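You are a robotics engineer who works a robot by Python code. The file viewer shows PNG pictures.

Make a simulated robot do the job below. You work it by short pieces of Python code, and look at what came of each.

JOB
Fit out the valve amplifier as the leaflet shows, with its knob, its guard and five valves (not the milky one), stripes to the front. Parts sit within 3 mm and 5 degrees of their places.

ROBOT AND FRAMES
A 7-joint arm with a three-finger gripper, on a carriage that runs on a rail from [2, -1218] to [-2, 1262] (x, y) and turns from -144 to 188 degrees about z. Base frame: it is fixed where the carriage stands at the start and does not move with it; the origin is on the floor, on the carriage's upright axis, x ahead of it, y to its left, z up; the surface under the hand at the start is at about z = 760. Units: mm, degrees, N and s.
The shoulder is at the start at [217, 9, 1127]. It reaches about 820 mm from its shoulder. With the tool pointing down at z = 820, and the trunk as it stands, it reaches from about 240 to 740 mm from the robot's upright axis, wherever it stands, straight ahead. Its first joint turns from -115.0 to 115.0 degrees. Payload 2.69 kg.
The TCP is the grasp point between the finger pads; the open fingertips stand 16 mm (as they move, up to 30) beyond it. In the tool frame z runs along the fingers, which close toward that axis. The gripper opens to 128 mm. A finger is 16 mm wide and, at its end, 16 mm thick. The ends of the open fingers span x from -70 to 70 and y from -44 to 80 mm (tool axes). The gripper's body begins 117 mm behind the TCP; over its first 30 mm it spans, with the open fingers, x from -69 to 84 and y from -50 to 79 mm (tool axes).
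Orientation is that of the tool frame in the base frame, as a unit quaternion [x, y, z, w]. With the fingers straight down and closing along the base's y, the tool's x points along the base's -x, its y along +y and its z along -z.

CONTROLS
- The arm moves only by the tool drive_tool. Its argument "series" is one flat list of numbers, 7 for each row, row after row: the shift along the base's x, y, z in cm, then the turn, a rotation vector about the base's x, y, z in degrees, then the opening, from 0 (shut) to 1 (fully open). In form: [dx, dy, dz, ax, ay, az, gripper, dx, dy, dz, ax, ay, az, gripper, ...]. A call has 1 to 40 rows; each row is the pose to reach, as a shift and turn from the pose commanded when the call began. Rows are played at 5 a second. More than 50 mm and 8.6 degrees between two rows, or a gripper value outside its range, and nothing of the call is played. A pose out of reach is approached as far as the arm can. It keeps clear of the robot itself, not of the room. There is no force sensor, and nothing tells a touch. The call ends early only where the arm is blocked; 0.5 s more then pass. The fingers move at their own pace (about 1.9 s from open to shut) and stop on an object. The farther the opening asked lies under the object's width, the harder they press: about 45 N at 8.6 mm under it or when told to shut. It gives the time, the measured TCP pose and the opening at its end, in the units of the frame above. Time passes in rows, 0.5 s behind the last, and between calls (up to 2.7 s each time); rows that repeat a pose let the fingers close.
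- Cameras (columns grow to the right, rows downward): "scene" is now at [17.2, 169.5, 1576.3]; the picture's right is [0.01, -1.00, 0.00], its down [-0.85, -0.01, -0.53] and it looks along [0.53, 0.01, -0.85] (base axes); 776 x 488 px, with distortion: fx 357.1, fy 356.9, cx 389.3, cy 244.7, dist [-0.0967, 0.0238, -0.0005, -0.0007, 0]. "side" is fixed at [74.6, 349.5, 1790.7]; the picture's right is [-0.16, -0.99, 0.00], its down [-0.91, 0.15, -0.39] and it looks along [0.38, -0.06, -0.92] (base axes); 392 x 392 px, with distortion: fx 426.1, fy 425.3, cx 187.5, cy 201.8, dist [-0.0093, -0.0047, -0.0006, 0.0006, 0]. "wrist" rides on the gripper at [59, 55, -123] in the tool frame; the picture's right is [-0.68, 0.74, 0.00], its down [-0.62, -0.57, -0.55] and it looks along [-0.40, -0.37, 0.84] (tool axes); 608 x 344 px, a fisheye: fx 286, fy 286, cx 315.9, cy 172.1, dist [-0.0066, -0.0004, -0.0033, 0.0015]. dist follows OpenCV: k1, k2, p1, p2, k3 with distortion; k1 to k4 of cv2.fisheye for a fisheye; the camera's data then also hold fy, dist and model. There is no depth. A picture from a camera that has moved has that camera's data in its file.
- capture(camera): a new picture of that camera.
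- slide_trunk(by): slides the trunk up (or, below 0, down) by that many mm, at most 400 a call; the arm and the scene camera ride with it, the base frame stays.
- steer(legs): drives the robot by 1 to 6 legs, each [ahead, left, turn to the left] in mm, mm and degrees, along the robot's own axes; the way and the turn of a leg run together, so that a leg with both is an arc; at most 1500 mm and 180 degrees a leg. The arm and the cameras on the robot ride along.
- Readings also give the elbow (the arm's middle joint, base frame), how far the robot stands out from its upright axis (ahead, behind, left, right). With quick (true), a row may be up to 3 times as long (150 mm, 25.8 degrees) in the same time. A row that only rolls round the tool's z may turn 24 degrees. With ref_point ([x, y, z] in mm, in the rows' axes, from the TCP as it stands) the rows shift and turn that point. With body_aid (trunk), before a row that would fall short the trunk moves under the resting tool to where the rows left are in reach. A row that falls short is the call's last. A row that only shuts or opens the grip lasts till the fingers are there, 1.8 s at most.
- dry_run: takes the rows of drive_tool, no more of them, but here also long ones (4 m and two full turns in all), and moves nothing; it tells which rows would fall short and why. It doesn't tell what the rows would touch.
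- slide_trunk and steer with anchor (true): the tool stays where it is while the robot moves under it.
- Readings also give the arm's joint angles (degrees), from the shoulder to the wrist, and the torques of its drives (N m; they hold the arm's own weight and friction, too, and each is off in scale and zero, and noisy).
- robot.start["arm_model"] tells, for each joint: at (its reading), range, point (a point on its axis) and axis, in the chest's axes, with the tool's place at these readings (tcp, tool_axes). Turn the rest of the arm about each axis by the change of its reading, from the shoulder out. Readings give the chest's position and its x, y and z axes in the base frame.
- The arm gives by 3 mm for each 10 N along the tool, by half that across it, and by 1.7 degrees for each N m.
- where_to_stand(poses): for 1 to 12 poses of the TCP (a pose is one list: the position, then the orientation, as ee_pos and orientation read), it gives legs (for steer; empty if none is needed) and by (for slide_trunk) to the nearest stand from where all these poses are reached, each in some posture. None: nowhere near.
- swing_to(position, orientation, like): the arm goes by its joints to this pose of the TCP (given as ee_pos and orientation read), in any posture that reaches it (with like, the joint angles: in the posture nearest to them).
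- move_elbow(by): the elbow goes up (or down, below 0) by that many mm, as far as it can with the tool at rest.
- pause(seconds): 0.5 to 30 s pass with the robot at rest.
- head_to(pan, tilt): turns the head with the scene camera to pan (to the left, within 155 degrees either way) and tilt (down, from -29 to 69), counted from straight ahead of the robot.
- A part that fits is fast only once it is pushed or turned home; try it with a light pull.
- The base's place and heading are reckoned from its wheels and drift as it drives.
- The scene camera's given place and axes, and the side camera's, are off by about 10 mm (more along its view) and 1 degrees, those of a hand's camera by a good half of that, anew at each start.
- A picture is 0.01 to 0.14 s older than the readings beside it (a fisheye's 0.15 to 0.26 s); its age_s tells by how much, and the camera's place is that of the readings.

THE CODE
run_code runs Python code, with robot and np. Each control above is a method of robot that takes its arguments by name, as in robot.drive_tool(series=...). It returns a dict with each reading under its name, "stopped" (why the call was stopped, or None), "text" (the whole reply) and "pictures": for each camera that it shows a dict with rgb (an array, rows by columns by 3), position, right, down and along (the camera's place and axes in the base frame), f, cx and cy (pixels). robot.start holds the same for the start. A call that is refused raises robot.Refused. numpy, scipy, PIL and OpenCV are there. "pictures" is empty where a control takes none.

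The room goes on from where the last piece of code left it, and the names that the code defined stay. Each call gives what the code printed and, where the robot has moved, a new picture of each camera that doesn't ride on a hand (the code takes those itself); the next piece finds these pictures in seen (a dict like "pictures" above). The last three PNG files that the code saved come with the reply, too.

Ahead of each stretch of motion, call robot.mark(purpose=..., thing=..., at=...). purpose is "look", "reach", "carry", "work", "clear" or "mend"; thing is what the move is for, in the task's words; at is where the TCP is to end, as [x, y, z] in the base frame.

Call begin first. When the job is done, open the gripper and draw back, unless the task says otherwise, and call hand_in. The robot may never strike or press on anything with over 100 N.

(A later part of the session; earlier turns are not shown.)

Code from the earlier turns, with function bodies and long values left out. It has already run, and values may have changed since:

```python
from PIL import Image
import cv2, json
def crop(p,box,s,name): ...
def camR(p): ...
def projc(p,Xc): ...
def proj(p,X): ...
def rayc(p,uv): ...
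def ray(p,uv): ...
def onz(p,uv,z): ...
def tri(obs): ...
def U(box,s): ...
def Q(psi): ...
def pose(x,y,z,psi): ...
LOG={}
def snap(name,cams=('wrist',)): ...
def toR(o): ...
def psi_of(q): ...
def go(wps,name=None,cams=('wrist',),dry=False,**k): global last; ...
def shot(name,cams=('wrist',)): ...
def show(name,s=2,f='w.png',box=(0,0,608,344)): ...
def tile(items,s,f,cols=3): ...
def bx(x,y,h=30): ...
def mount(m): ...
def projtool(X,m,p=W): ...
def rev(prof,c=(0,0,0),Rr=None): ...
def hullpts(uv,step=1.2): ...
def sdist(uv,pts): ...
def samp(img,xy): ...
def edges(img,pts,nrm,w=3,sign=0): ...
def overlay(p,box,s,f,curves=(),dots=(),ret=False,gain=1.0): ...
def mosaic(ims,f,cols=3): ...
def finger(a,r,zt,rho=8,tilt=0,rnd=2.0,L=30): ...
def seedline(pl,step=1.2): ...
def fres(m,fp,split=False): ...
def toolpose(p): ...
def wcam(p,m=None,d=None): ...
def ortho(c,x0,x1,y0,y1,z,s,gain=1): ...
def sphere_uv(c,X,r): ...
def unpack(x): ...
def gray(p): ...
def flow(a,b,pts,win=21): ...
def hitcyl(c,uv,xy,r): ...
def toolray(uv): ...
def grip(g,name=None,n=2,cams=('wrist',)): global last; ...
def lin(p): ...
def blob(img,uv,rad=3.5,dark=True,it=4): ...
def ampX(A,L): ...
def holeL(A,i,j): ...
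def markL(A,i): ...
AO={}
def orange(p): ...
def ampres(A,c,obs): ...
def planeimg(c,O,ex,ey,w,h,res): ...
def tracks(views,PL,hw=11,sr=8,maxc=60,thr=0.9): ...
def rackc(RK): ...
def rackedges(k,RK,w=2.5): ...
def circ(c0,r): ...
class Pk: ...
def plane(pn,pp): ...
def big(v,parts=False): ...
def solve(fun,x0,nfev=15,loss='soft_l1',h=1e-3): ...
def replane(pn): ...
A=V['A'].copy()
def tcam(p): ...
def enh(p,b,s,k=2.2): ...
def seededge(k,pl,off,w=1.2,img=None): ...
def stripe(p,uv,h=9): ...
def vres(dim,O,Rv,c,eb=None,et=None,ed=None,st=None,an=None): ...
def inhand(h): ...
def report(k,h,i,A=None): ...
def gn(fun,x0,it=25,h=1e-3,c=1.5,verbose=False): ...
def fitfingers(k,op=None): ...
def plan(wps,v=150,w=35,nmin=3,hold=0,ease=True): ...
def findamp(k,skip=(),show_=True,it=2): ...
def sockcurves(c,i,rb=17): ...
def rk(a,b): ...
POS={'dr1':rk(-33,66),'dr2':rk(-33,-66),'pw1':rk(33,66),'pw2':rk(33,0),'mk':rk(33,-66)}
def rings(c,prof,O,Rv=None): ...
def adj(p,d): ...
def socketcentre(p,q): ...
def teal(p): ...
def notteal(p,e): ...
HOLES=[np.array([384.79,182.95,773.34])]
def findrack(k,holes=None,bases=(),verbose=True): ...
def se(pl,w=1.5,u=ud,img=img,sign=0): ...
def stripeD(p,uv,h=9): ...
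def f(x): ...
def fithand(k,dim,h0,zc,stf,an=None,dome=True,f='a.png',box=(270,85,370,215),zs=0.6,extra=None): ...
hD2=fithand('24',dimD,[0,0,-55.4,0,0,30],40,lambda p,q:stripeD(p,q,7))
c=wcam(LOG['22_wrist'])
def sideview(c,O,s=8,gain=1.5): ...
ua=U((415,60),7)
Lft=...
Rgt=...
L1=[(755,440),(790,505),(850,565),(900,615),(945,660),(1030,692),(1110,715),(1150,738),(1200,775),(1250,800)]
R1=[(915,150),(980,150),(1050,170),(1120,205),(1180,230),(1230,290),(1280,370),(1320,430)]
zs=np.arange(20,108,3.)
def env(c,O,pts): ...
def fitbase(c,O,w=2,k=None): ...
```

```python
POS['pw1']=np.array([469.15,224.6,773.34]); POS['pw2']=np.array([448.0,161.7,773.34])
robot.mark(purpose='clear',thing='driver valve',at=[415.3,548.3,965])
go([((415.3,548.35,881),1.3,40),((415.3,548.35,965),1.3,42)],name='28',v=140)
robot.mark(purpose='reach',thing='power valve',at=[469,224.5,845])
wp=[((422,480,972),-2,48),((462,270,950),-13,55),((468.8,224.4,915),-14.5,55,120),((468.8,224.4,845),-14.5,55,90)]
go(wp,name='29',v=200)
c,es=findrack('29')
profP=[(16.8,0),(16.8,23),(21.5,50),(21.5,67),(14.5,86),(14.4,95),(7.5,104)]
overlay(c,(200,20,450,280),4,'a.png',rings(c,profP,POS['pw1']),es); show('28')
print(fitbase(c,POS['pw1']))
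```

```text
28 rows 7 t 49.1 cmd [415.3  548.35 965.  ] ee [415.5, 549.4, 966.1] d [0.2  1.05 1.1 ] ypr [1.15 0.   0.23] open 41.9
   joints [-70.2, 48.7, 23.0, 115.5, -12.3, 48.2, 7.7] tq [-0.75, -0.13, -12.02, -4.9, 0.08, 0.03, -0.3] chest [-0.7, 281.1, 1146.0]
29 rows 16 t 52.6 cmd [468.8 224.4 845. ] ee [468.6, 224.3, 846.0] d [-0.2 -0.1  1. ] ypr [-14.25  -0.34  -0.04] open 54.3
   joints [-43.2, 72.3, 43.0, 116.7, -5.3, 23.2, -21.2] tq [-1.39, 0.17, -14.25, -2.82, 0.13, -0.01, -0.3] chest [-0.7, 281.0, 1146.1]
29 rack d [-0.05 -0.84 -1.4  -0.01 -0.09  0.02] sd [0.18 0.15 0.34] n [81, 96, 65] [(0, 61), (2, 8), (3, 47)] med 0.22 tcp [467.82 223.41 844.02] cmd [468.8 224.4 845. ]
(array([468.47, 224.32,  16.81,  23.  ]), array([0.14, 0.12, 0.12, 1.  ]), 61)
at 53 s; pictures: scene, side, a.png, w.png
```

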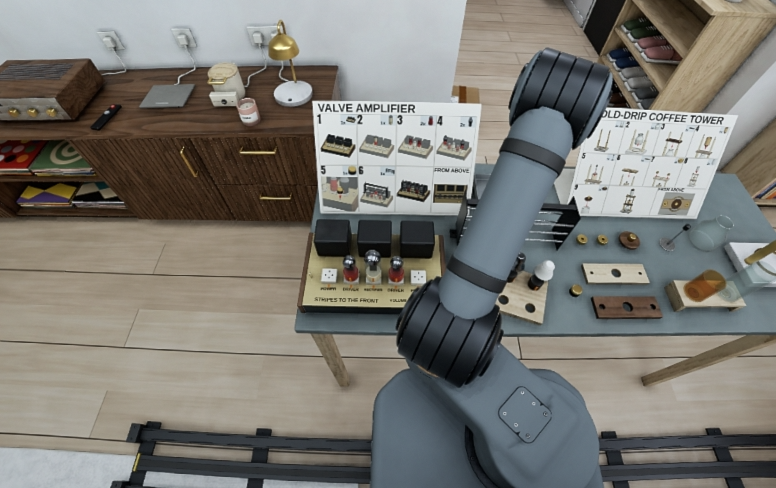

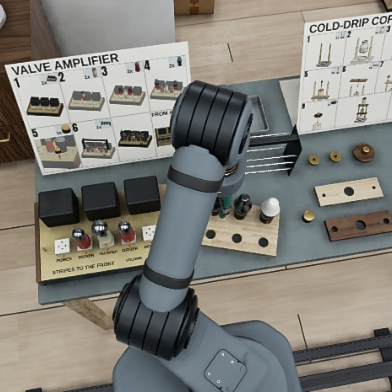

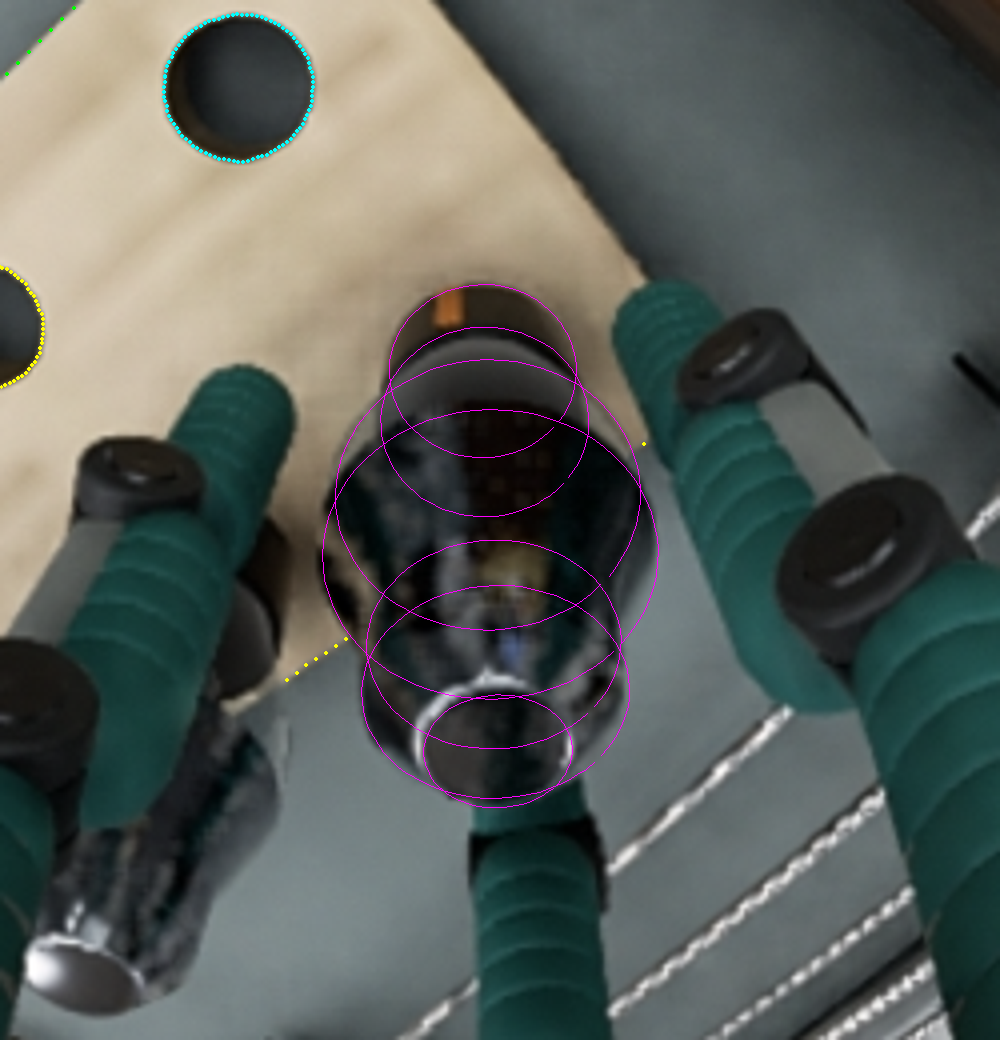

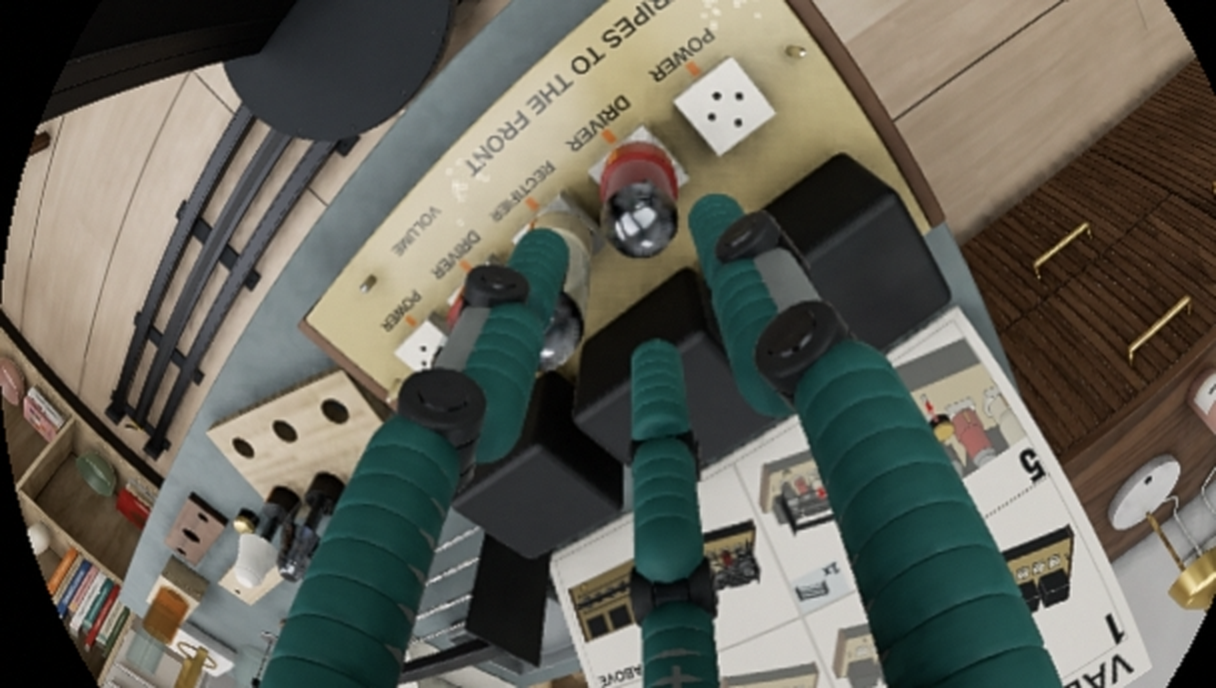

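```python
p=LOG['29_wrist']; xb,_,_=fitbase(c,POS['pw1']); st=stripe(p,(312,96.5),7); print(st,hitcyl(c,st,xb,17.1))
go([((469.2,224.9,845),-14.5,36)],name='30',nmin=3)
c,es=findrack('30'); xb2,_,_=fitbase(c,POS['pw1']); print(xb2, xb2[:2]-c['tcp'][:2], hitcyl(c,stripe(LOG['30_wrist'],(312,96.5),7),xb2,17.1))
mosaic([overlay(LOG[k+'_wrist'],(270,80,375,230),7,None,ret=True,gain=1.7) for k in ('29','30')],'a.png',2)
```

```text
[311.79  96.51] (np.float64(141.56216320119856), np.float64(785.2906539558172))
30 rows 4 t 54.2 cmd [469.2 224.9 845. ] ee [470.5, 225.9, 847.3] d [1.3 1.  2.3] ypr [-14.82  -0.23  -0.03] open 42.2
   joints [-43.3, 72.2, 43.1, 116.6, -5.3, 23.3, -20.6] tq [-0.93, 0.03, -14.7, -3.35, 0.02, 0.01, -0.26] chest [-0.7, 281.1, 1146.1]
30 rack d [-0.85 -1.54 -2.18 -0.09 -0.08  0.02] sd [0.18 0.15 0.38] n [80, 96, 64] [(0, 61), (2, 6), (3, 48)] med 0.23 tcp [468.93 224.39 843.83] cmd [469.2 224.9 845. ]
[468.82 224.01  16.69  23.  ] [-0.11 -0.39] (np.float64(141.6113229533954), np.float64(785.5134143789353))
at 54 s; pictures: scene, side, a.png
```

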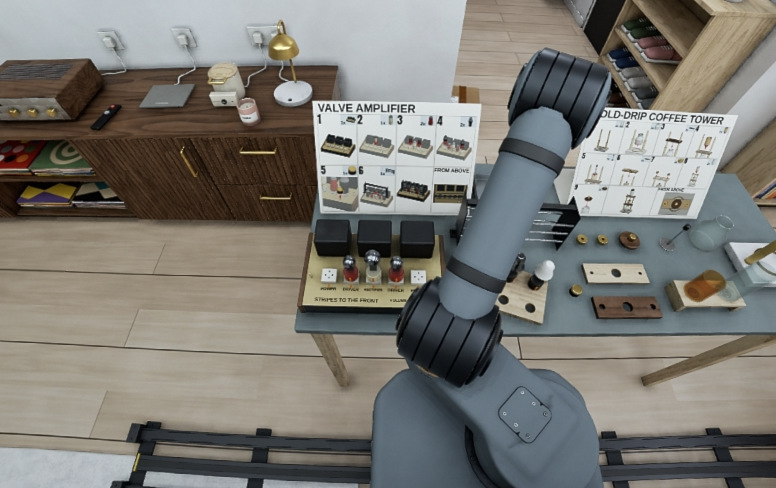

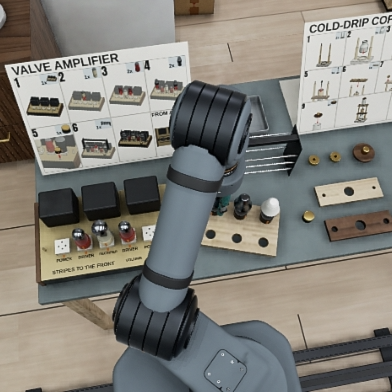

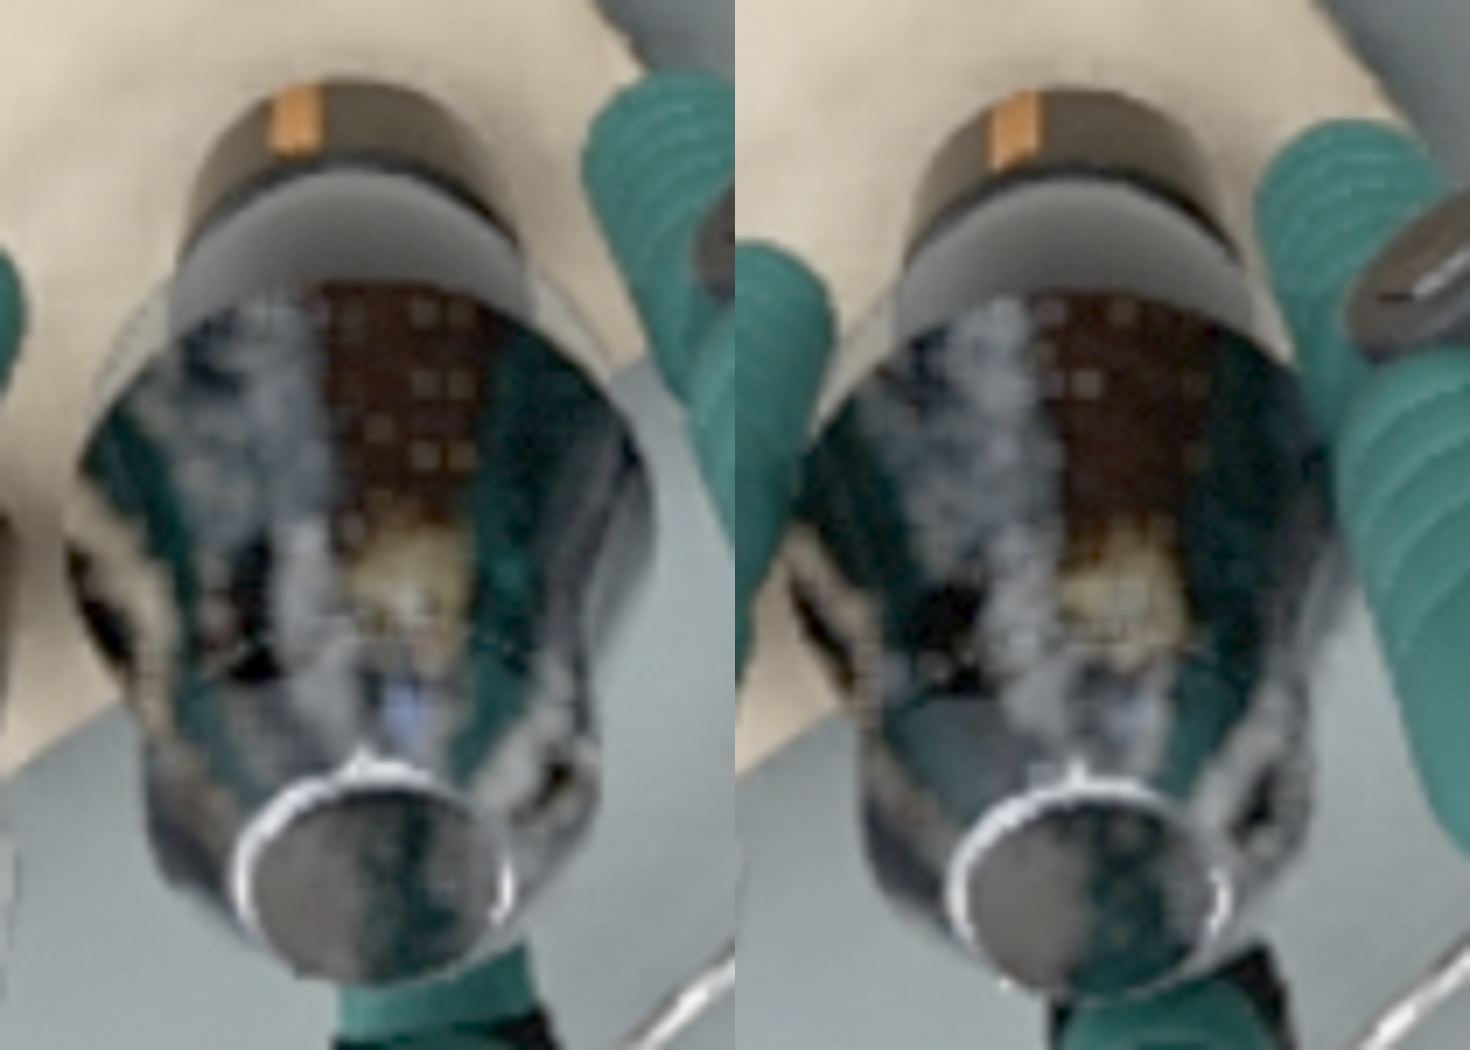

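```python
robot.mark(purpose='carry',thing='power valve',at=[416,601,913])
wp=[((469.2,224.9,880),-14.5,36,80),((466,248,950),-12,36),((438,410,1020),4,36),((420,530,1027),18,36),((415.5,597,1003),23.4,36,130),((415.3,600.4,962),23.6,36,110),((415.3,600.4,913.5),23.6,36,80)]
go(wp,dry=True)
go(wp,name='31',v=200)
c=findamp('31',skip=(0,-1,1,2))
overlay(c,(100,0,500,260),3.5,'b.png',sockcurves(c,2)[:1],[np.array([o[3] for o in AO['31']])])
mosaic([overlay(LOG[k+'_wrist'],(270,80,375,230),7,None,ret=True,gain=1.7) for k in ('30','31')],'a.png',2)
```

```text
25 every row is in reach
31 rows 22 t 58.9 cmd [415.3 600.4 913.5] ee [415.0, 601.4, 915.3] d [-0.3  1.   1.8] ypr [23.54 -0.11  0.02] open 42.2
   joints [-72.7, 43.7, 34.0, 111.0, -10.5, 40.4, -5.0] tq [-1.09, -0.05, -13.92, -4.28, 0.1, 0.0, -0.26] chest [-0.7, 281.1, 1146.2]
31 n 7 holes 2 d [ 0.24 -0.53 -1.15  0.11 -0.01  0.02] rms 0.23
at 59 s; pictures: scene, side, b.png, a.png
```

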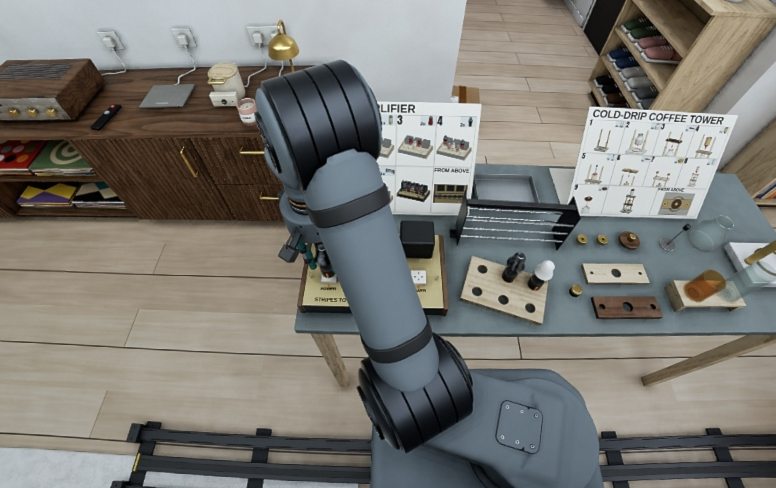

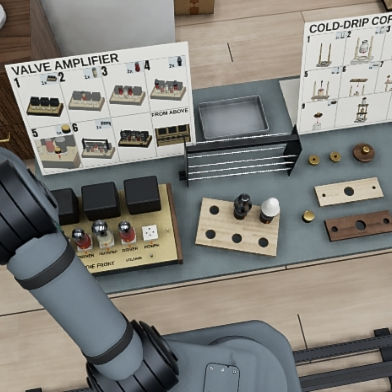

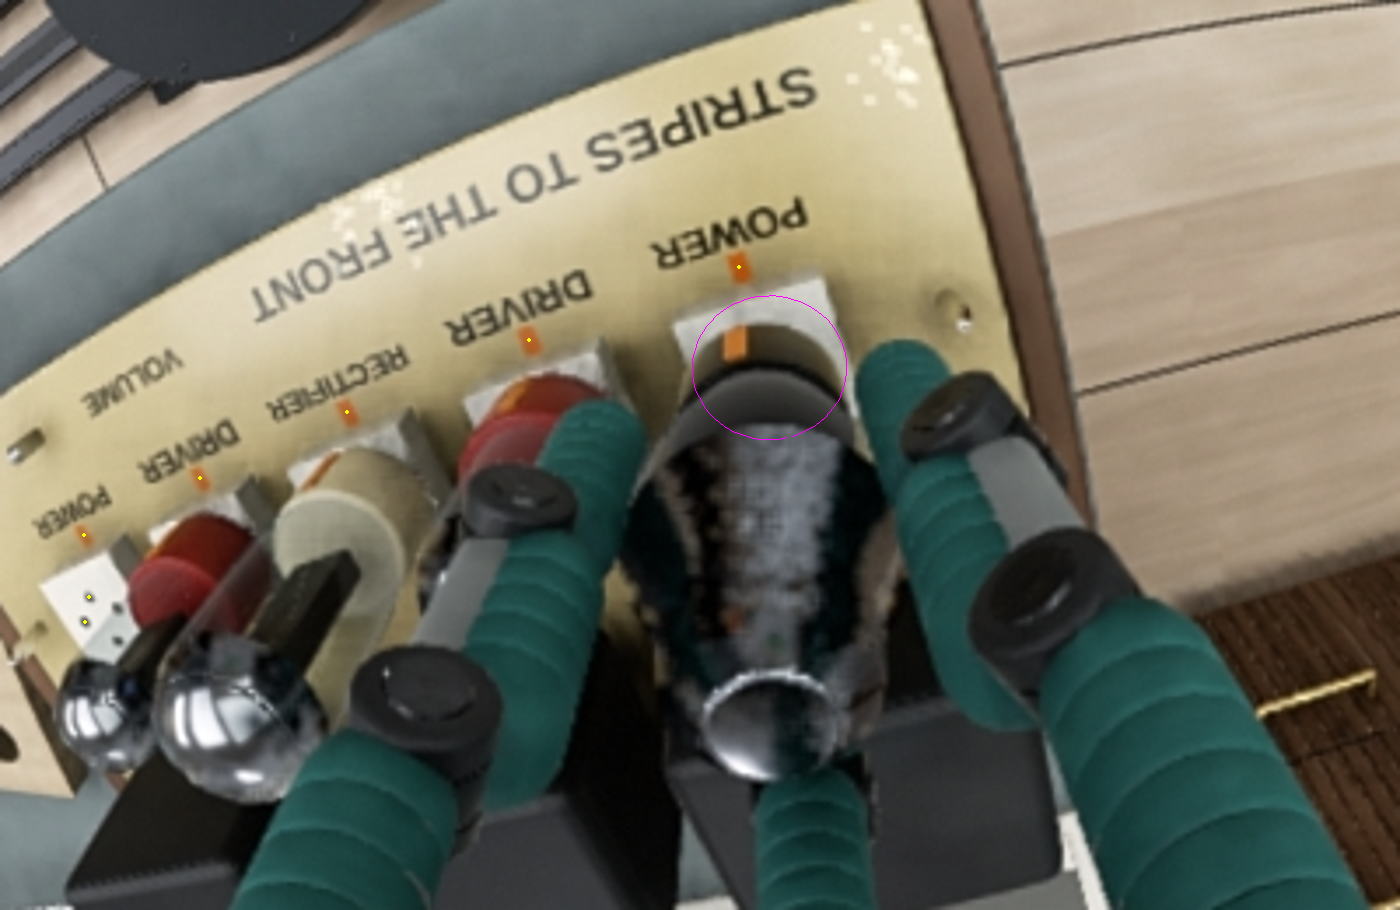

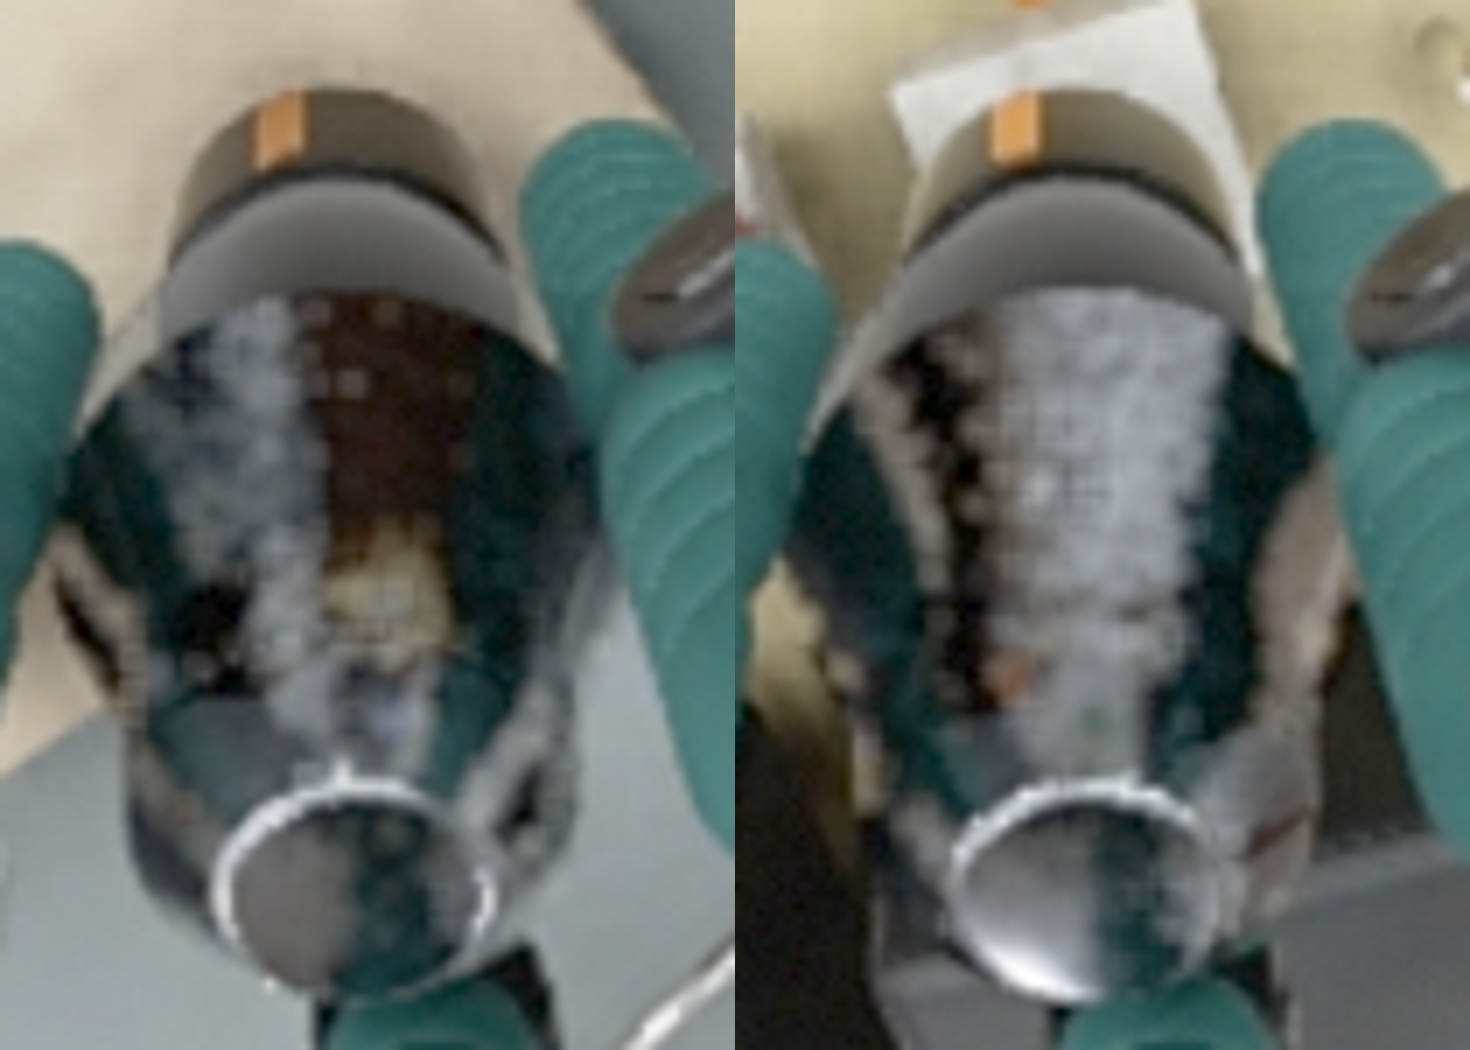

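```python
def plateimg(c,x0,y0,w,h,res):
    X_,Y_=np.meshgrid(x0+np.arange(h)*res,y0+np.arange(w)*res,indexing='ij'); Xw=ampX(A,np.c_[X_.ravel(),Y_.ravel(),np.full(X_.size,A[10])])
    uv=proj(c,Xw).astype(np.float32); g=c['rgb'][...,0].astype(np.float32)
    I=cv2.remap(g,uv[:,0].reshape(h,w),uv[:,1].reshape(h,w),cv2.INTER_CUBIC); ok=(uv[:,0]>1)&(uv[:,0]<606)&(uv[:,1]>1)&(uv[:,1]<342)
    return cv2.GaussianBlur(I,(0,0),0.35/res),ok.all()
for k in ('14','21','28'): findamp(k,skip={'14':(0,),'21':(0,-1),'28':(0,-1,1)}[k])
TXT=[(-30,y) for y in (-112,-98,-60,-46,-12,0,12,46,60,98,112)]+[(-55.5,y) for y in (-68,-52,-8,8,24,40,56,72,88,104,116)]
RES=0.25; TMPL=[]
for x,y in TXT:
    hx=5.5 if x>-40 else 7; best=None
    for k in ('7','8','14','17','21','24'):
        c=wcam(LOG[k+'_wrist']); I,ok=plateimg(c,x-hx,y-8,64,int(2*hx/RES),RES); dist=np.linalg.norm(ampX(A,[x,y,A[10]])[0]-c['position'])
        if ok and k!='24' and (best is None or dist<best[0]): best=(dist,k,I)
    TMPL.append((x,y,hx,best[2])); 
mosaic([Image.fromarray(np.clip(t[3][::-1,::-1],0,255).astype(np.uint8)).resize((128,112)) for t in TMPL],'a.png',11)
def textobs(p):
    c=wcam(p); out=[]; sr=10
    for x,y,hx,Tm in TMPL:
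        I,ok=plateimg(c,x-hx-sr*RES,y-8-sr*RES,64+2*sr,Tm.shape[0]+2*sr,RES)
        if not ok: continue
        r_=cv2.matchTemplate(I,Tm,cv2.TM_CCOEFF_NORMED); j,i=np.unravel_index(r_.argmax(),r_.shape)
        if r_[j,i]<0.8 or min(i,j)==0 or max(i,j)==2*sr: continue
        dj=0.5*(r_[j-1,i]-r_[j+1,i])/(r_[j-1,i]+r_[j+1,i]-2*r_[j,i]); di=0.5*(r_[j,i-1]-r_[j,i+1])/(r_[j,i-1]+r_[j,i+1]-2*r_[j,i])
        out.append((np.array([x,y,A[10]]),proj(c,ampX(A,[x+(j+dj-sr)*RES,y+(i+di-sr)*RES,A[10]]))[0]))
    return out
def findamp2(k,skip=()):
    findamp(k,skip); p=LOG[k+'_wrist']; to=textobs(p); obs=AO[k]; Lx=np.array([t[0] for t in to]); uv=np.array([t[1] for t in to])
    def f(d):
        c=wcam(p,d=d); r=[((proj(c,ampX(A,Lx))-uv)/0.2).ravel(),d/np.array([.8,.8,.8,.15,.15,.15])]
        if obs: e,w=ampres(A,c,obs); r.append((e*w[:,None]).ravel())
        return np.concatenate(r)
    d,sd,r=gn(f,p['d']); p['d']=d; print('   text n',len(to),'d',d,'sd',sd,'med',np.median(abs(r[:2*len(to)])).round(2)); return wcam(p)
c=findamp2('27',skip=(0,-1,1)); report('27',hD2,1)
c=findamp2('31',skip=(0,-1,1,2))
# crown circle of the power valve, from the upright view
def crown(p,c,O,Rv,r,z,w):
    pts,n=hullpts(proj(c,rev([(r,z)],O,Rv)),1.0); g=lin(p).mean(2); s_=np.arange(-w,w+.01,.25); I=samp(g,pts[:,None,:]+s_[None,:,None]*n[:,None,:])[...,0]
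    i=I.argmax(1); ok=(I.max(1)>0.2)&(i>0)&(i<len(s_)-1)&(I.max(1)>2.0*I[:,0])&(I.max(1)>2.0*I[:,-1]); return (pts+s_[i][:,None]*n)[ok]
c29=wcam(LOG['29_wrist']); O29=np.r_[xb[:2],773.34]; ec=crown(LOG['29_wrist'],c29,O29,np.eye(3),7.7,103.5,3.5)
xc,sd,r=gn(lambda x:sdist(proj(c29,rev([(x[0],x[1])],O29+[x[2]*0.85,x[2]*0.53,0])),ec)/0.5,[7.7,103.5,0]); print('crown',xc,sd,len(ec))
dimP=np.array([16.8,23,0,0,12.1,0,0,0])
def fitP(k,h0):
    p=LOG[k+'_wrist']; cc=tcam(p); O,Rv=inhand(np.array(h0,float)); ec=crown(p,cc,O,Rv,xc[0],xc[1],3.5); print('crown pts',len(ec))
    return fithand(k,dimP,h0,58,lambda p,q:stripe(p,q,7),dome=False,f='b.png',box=(270,80,375,230),extra=lambda O,Rv,c:sdist(proj(c,rev([(xc[0],xc[1])],O,Rv)),ec)/1.2)
hP=fitP('31',[0,0,-70.5,0,0,6]); report('31',hP,2)
```

```text
14 n 21 holes 16 d [ 0.58  0.03 -3.02  0.17 -0.02 -0.01] rms 0.55
21 n 17 holes 12 d [ 0.14  0.8  -0.64  0.11 -0.    0.01] rms 0.42
28 n 10 holes 5 d [ 0.78 -0.63 -1.15  0.06 -0.05  0.03] rms 0.36
27 n 10 holes 5 d [ 0.21 -0.54 -1.23  0.09 -0.05  0.07] rms 0.59
   text n 19 d [ 0.03 -0.6  -1.21  0.13 -0.2   0.07] sd [0.18 0.07 0.16 0.06 0.15 0.02] med 0.19
base-socket [ 0.37 -0.32 -0.22] tips(12) [  0.33  -0.34 -12.22] rot [-0.11  0.22 -0.14] tcp [416.08 549.44 880.17] tcp-cmd [ 0.78  1.09 -2.03]
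31 n 7 holes 2 d [ 0.24 -0.53 -1.15  0.11 -0.01  0.02] rms 0.23
   text n 22 d [ 0.09 -0.78 -1.16  0.16 -0.03  0.05] sd [0.23 0.12 0.33 0.09 0.12 0.03] med 0.18
crown [  7.83 102.63   0.34] [0.04 0.11 0.05] 37
crown pts 57
inhand [  0.12  -0.81 -70.56  -0.72   0.24   5.86] sd [0.12 0.07 0.37 0.1  0.12 0.41] stripe [309.71  97.61] n 79
base-socket [-0.   -2.04 17.3 ] tips(12) [-0.02 -2.14  5.3 ] rot [-0.48  0.08 -0.61] tcp [415.82 600.2  913.39] tcp-cmd [ 0.52 -0.2  -0.11]
at 59 s; pictures: a.png, b.png
```

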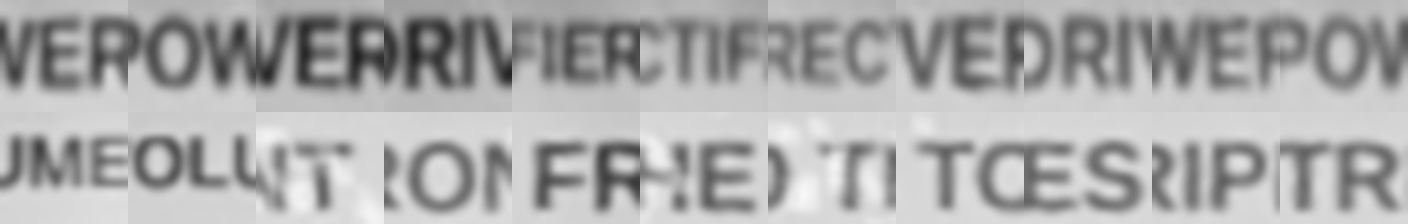

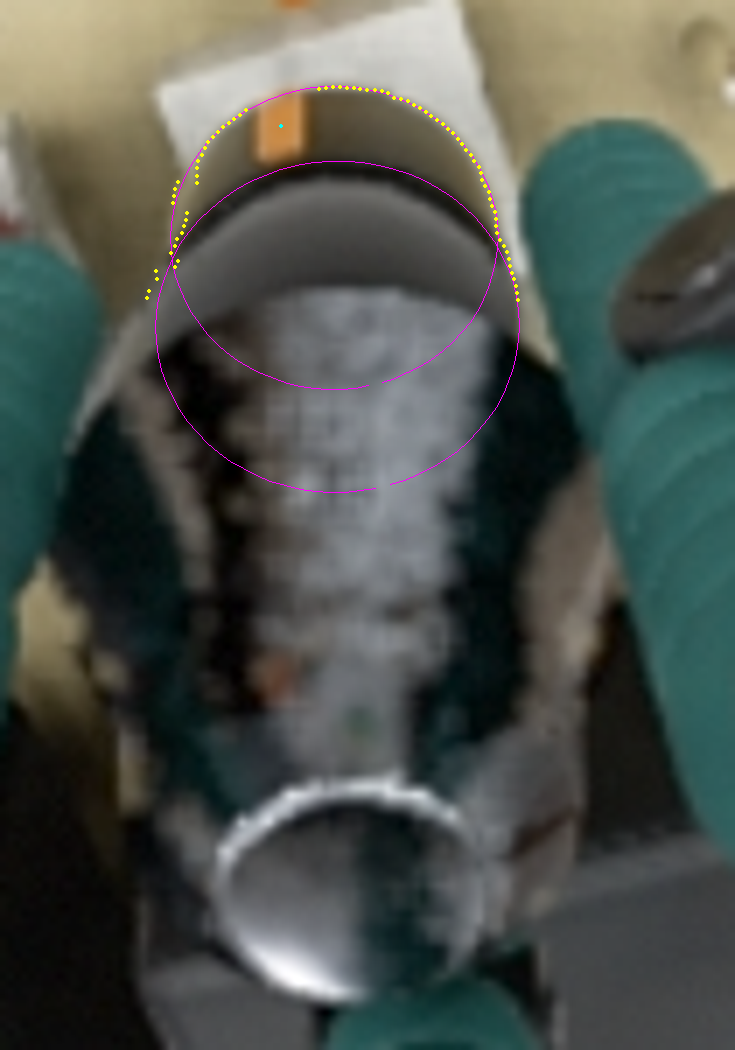

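```python
robot.mark(purpose='work',thing='power valve',at=[415.3,602.4,896])
go([((415.2,602.35,910.5),24.2,36,12),((415.2,602.35,900.3),24.2,36)],name='32',v=22)
c=findamp2('32',skip=(0,-1,1,2)); report('32',hP,2); print(stripe(LOG['32_wrist'],(309.7,97.6),7))
```

```text
32 rows 6 t 60.4 cmd [415.2  602.35 900.3 ] ee [416.2, 602.4, 903.4] d [1.   0.05 3.1 ] ypr [23.9  -0.27 -0.18] open 42.2
   joints [-73.0, 43.5, 36.0, 110.7, -10.4, 38.4, -4.0] tq [-0.91, -0.51, -11.85, -3.49, 0.29, 0.14, -0.26] chest [-0.9, 278.7, 1147.7]
32 n 7 holes 2 d [-0.05 -0.18 -0.85  0.16 -0.   -0.04] rms 0.21
   text n 22 d [-0.41 -0.48 -0.55  0.29 -0.09  0.03] sd [0.22 0.1  0.33 0.08 0.13 0.03] med 0.2
base-socket [0.09 0.24 6.38] tips(12) [ 0.12  0.14 -5.62] rot [-0.48 -0.13 -0.09] tcp [415.66 602.47 902.47] tcp-cmd [0.46 0.12 2.17]
[309.54  97.79]
at 60 s; pictures: scene, side
```

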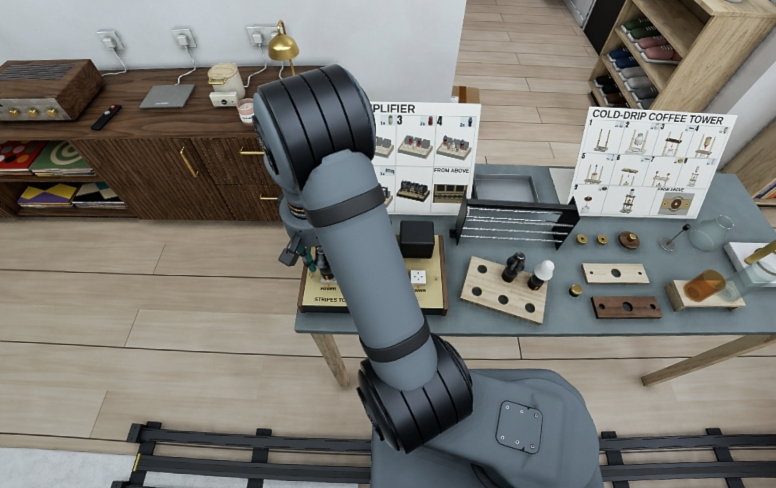

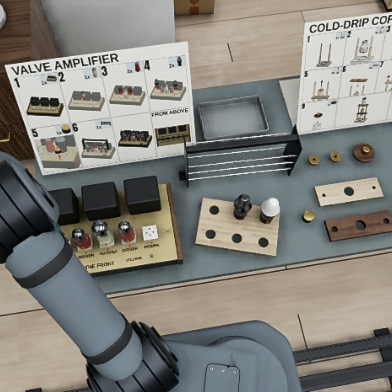

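```python
go([((415.2,602.3,886.2),24.2,36)],name='33',v=22)
c=findamp2('33',skip=(0,-1,1,2)); report('33',hP,2); print(stripe(LOG['33_wrist'],(309.7,97.6),7))
overlay(c,(230,60,420,200),6,'a.png',sockcurves(c,2)[:1])
```

```text
33 rows 6 t 61.6 cmd [415.2 602.3 886.2] ee [415.6, 601.4, 898.8] d [ 0.4 -0.9 12.6] ypr [24.01 -0.29  0.3 ] open 42.2
   joints [-74.5, 45.9, 37.3, 110.0, -9.5, 37.6, -5.2] tq [-1.41, -0.58, -4.38, -0.55, 0.19, 0.04, -0.34] chest [-1.6, 277.2, 1148.2]
33 n 7 holes 2 d [ 0.86  0.1  -0.84  0.19 -0.02  0.03] rms 0.32
   text n 22 d [ 0.71 -0.07 -0.98  0.2  -0.04  0.07] sd [0.2  0.09 0.31 0.08 0.12 0.03] med 0.17
base-socket [0.12 0.19 0.6 ] tips(12) [  0.14   0.17 -11.4 ] rot [-0.14 -0.14 -0.12] tcp [415.67 602.01 896.69] tcp-cmd [ 0.47 -0.29 10.49]
[309.52  97.68]
at 62 s; pictures: scene, side, a.png
```

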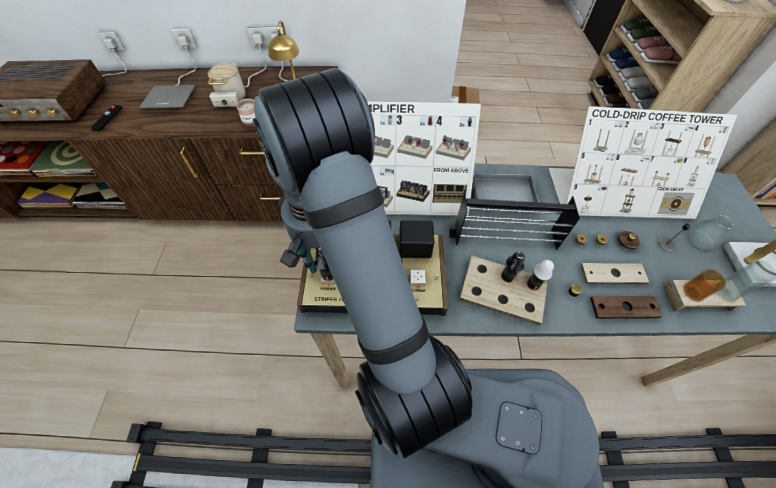

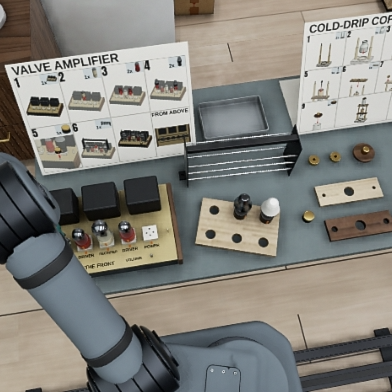

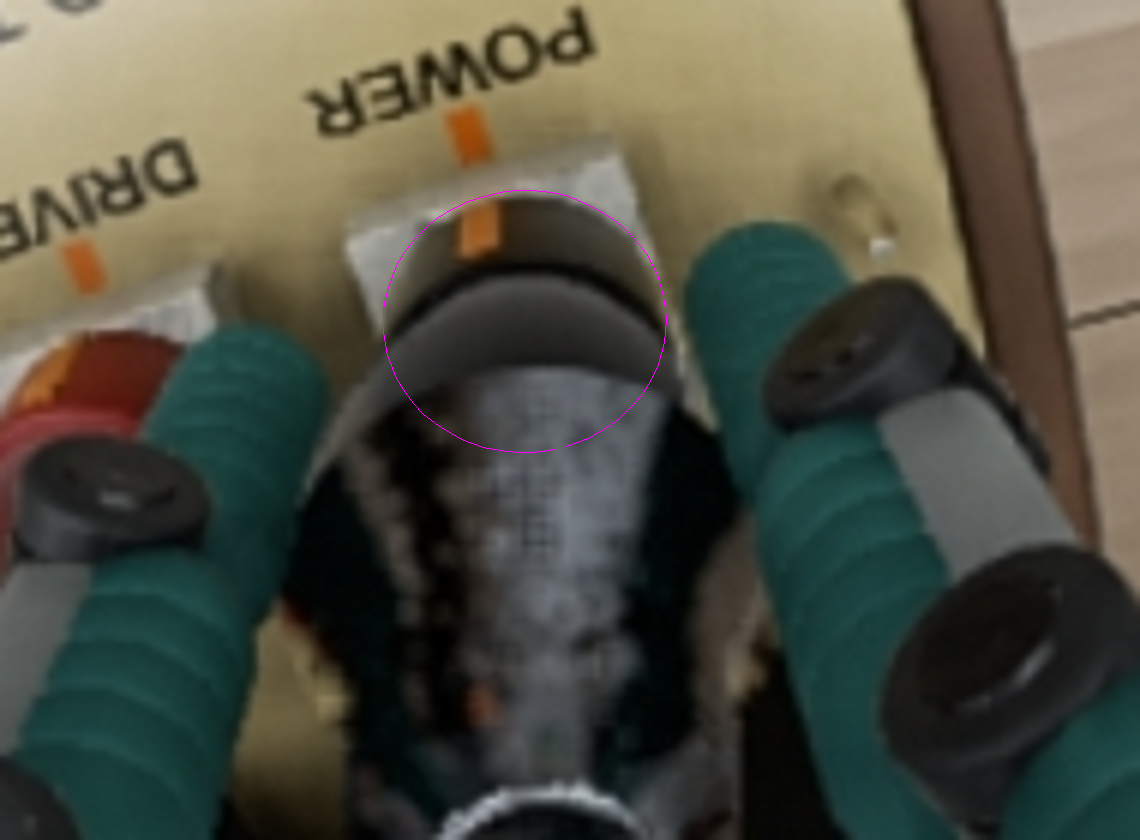

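```python
go([((415.2,602.3,898.5),24.2,36)],name='34',v=30)
c=findamp2('34',skip=(0,-1,1,2)); dd,_=report('34',hP,2)
if dd[2]<1.0:
    HOLES.append(np.array([468.5,224.3,773.34]))
    robot.mark(purpose='clear',thing='power valve',at=[415.2,602.3,975])
    go([((415.2,602.3,897),24.2,53),((415.2,602.3,975),24.2,53)],name='35',v=140)
    robot.mark(purpose='reach',thing='power valve',at=[448,162,845])
    wp=[((420,520,985),35,54),((444,215,955),78,55),((447.6,161.7,918),83,55,120),((447.6,161.7,845),83,55,90)]
    go(wp,dry=True)
```

```text
34 rows 5 t 62.7 cmd [415.2 602.3 898.5] ee [415.6, 601.7, 898.8] d [ 0.4 -0.6  0.3] ypr [24.01 -0.2   0.16] open 42.2
   joints [-74.6, 45.9, 36.8, 110.5, -9.8, 37.6, -4.9] tq [-2.56, 0.02, -16.84, -4.2, 0.19, 0.48, -0.28] chest [0.0, 279.1, 1146.8]
34 n 7 holes 2 d [ 0.73  0.03 -1.08  0.17 -0.01  0.05] rms 0.34
   text n 22 d [ 0.53 -0.2  -0.9   0.26 -0.01  0.1 ] sd [0.2  0.09 0.31 0.08 0.12 0.03] med 0.18
base-socket [0.12 0.2  0.68] tips(12) [  0.14   0.15 -11.32] rot [-0.27 -0.06 -0.12] tcp [415.78 602.18 896.77] tcp-cmd [ 0.58 -0.12 -1.73]
35 rows 6 t 64.2 cmd [415.2 602.3 975. ] ee [414.8, 602.6, 977.2] d [-0.4  0.3  2.2] ypr [24.01 -0.22  0.05] open 53.4
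   joints [-71.5, 41.7, 25.6, 107.6, -14.6, 54.3, -8.4] tq [-0.18, -0.28, -12.72, -5.26, -0.05, 0.11, -0.26] chest [-0.5, 279.0, 1147.1]
22 every row is in reach
at 64 s; pictures: scene, side
```

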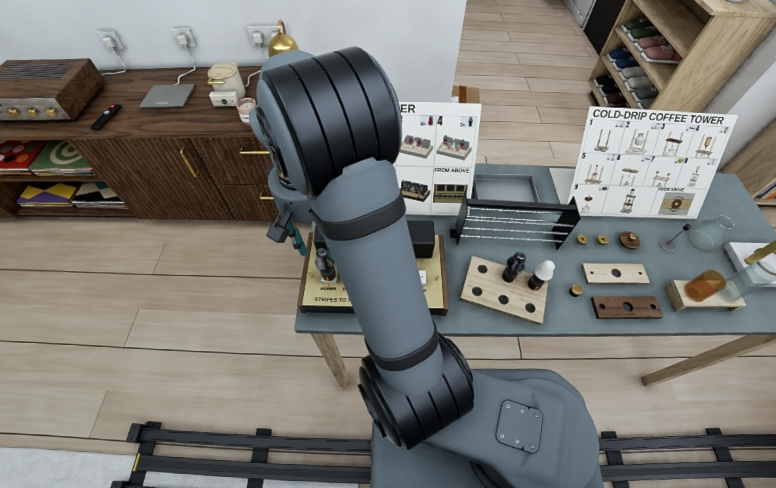

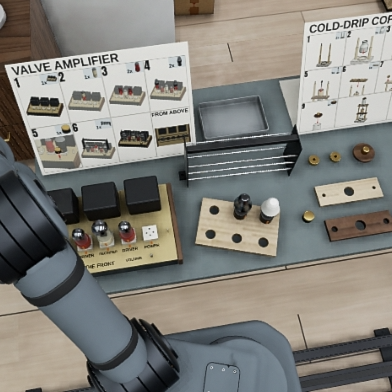

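```python
go(wp,name='36',v=210,w=42)
c,es=findrack('36')
overlay(c,(150,0,500,280),3.5,'a.png',rings(c,profP,POS['pw2']),es); show('36')
xb,_,_=fitbase(c,POS['pw2']); print(xb,xb[:2]-c['tcp'][:2])
q=proj(c,np.r_[xb[:2],785.4]+17.1*np.array([np.cos(np.radians(213)),np.sin(np.radians(213)),0]))[0]
print(hitcyl(c,stripe(LOG['36_wrist'],q,7),xb,17.1))
```

```text
36 rows 19 t 68.3 cmd [447.6 161.7 845. ] ee [447.5, 162.8, 845.8] d [-0.1  1.1  0.8] ypr [82.71  0.23  0.26] open 54.3
   joints [-23.3, 60.0, 40.2, 125.4, -3.6, 17.1, -124.4] tq [-0.96, 0.22, -13.64, -2.55, 0.08, -0.01, -0.28] chest [0.0, 279.7, 1145.6]
36 rack d [-0.06 -1.67  0.48  0.02 -0.01 -0.08] sd [0.2  0.21 0.26] n [89, 35, 37] [(0, 49), (1, 32), (2, 4), (3, 4)] med 0.2 tcp [446.91 160.9  845.67] cmd [447.6 161.7 845. ]
[447.55 161.99  16.85  23.  ] [0.64 1.09]
(np.float64(210.94047400683448), np.float64(786.263095649851))
at 68 s; pictures: scene, side, a.png, w.png
```

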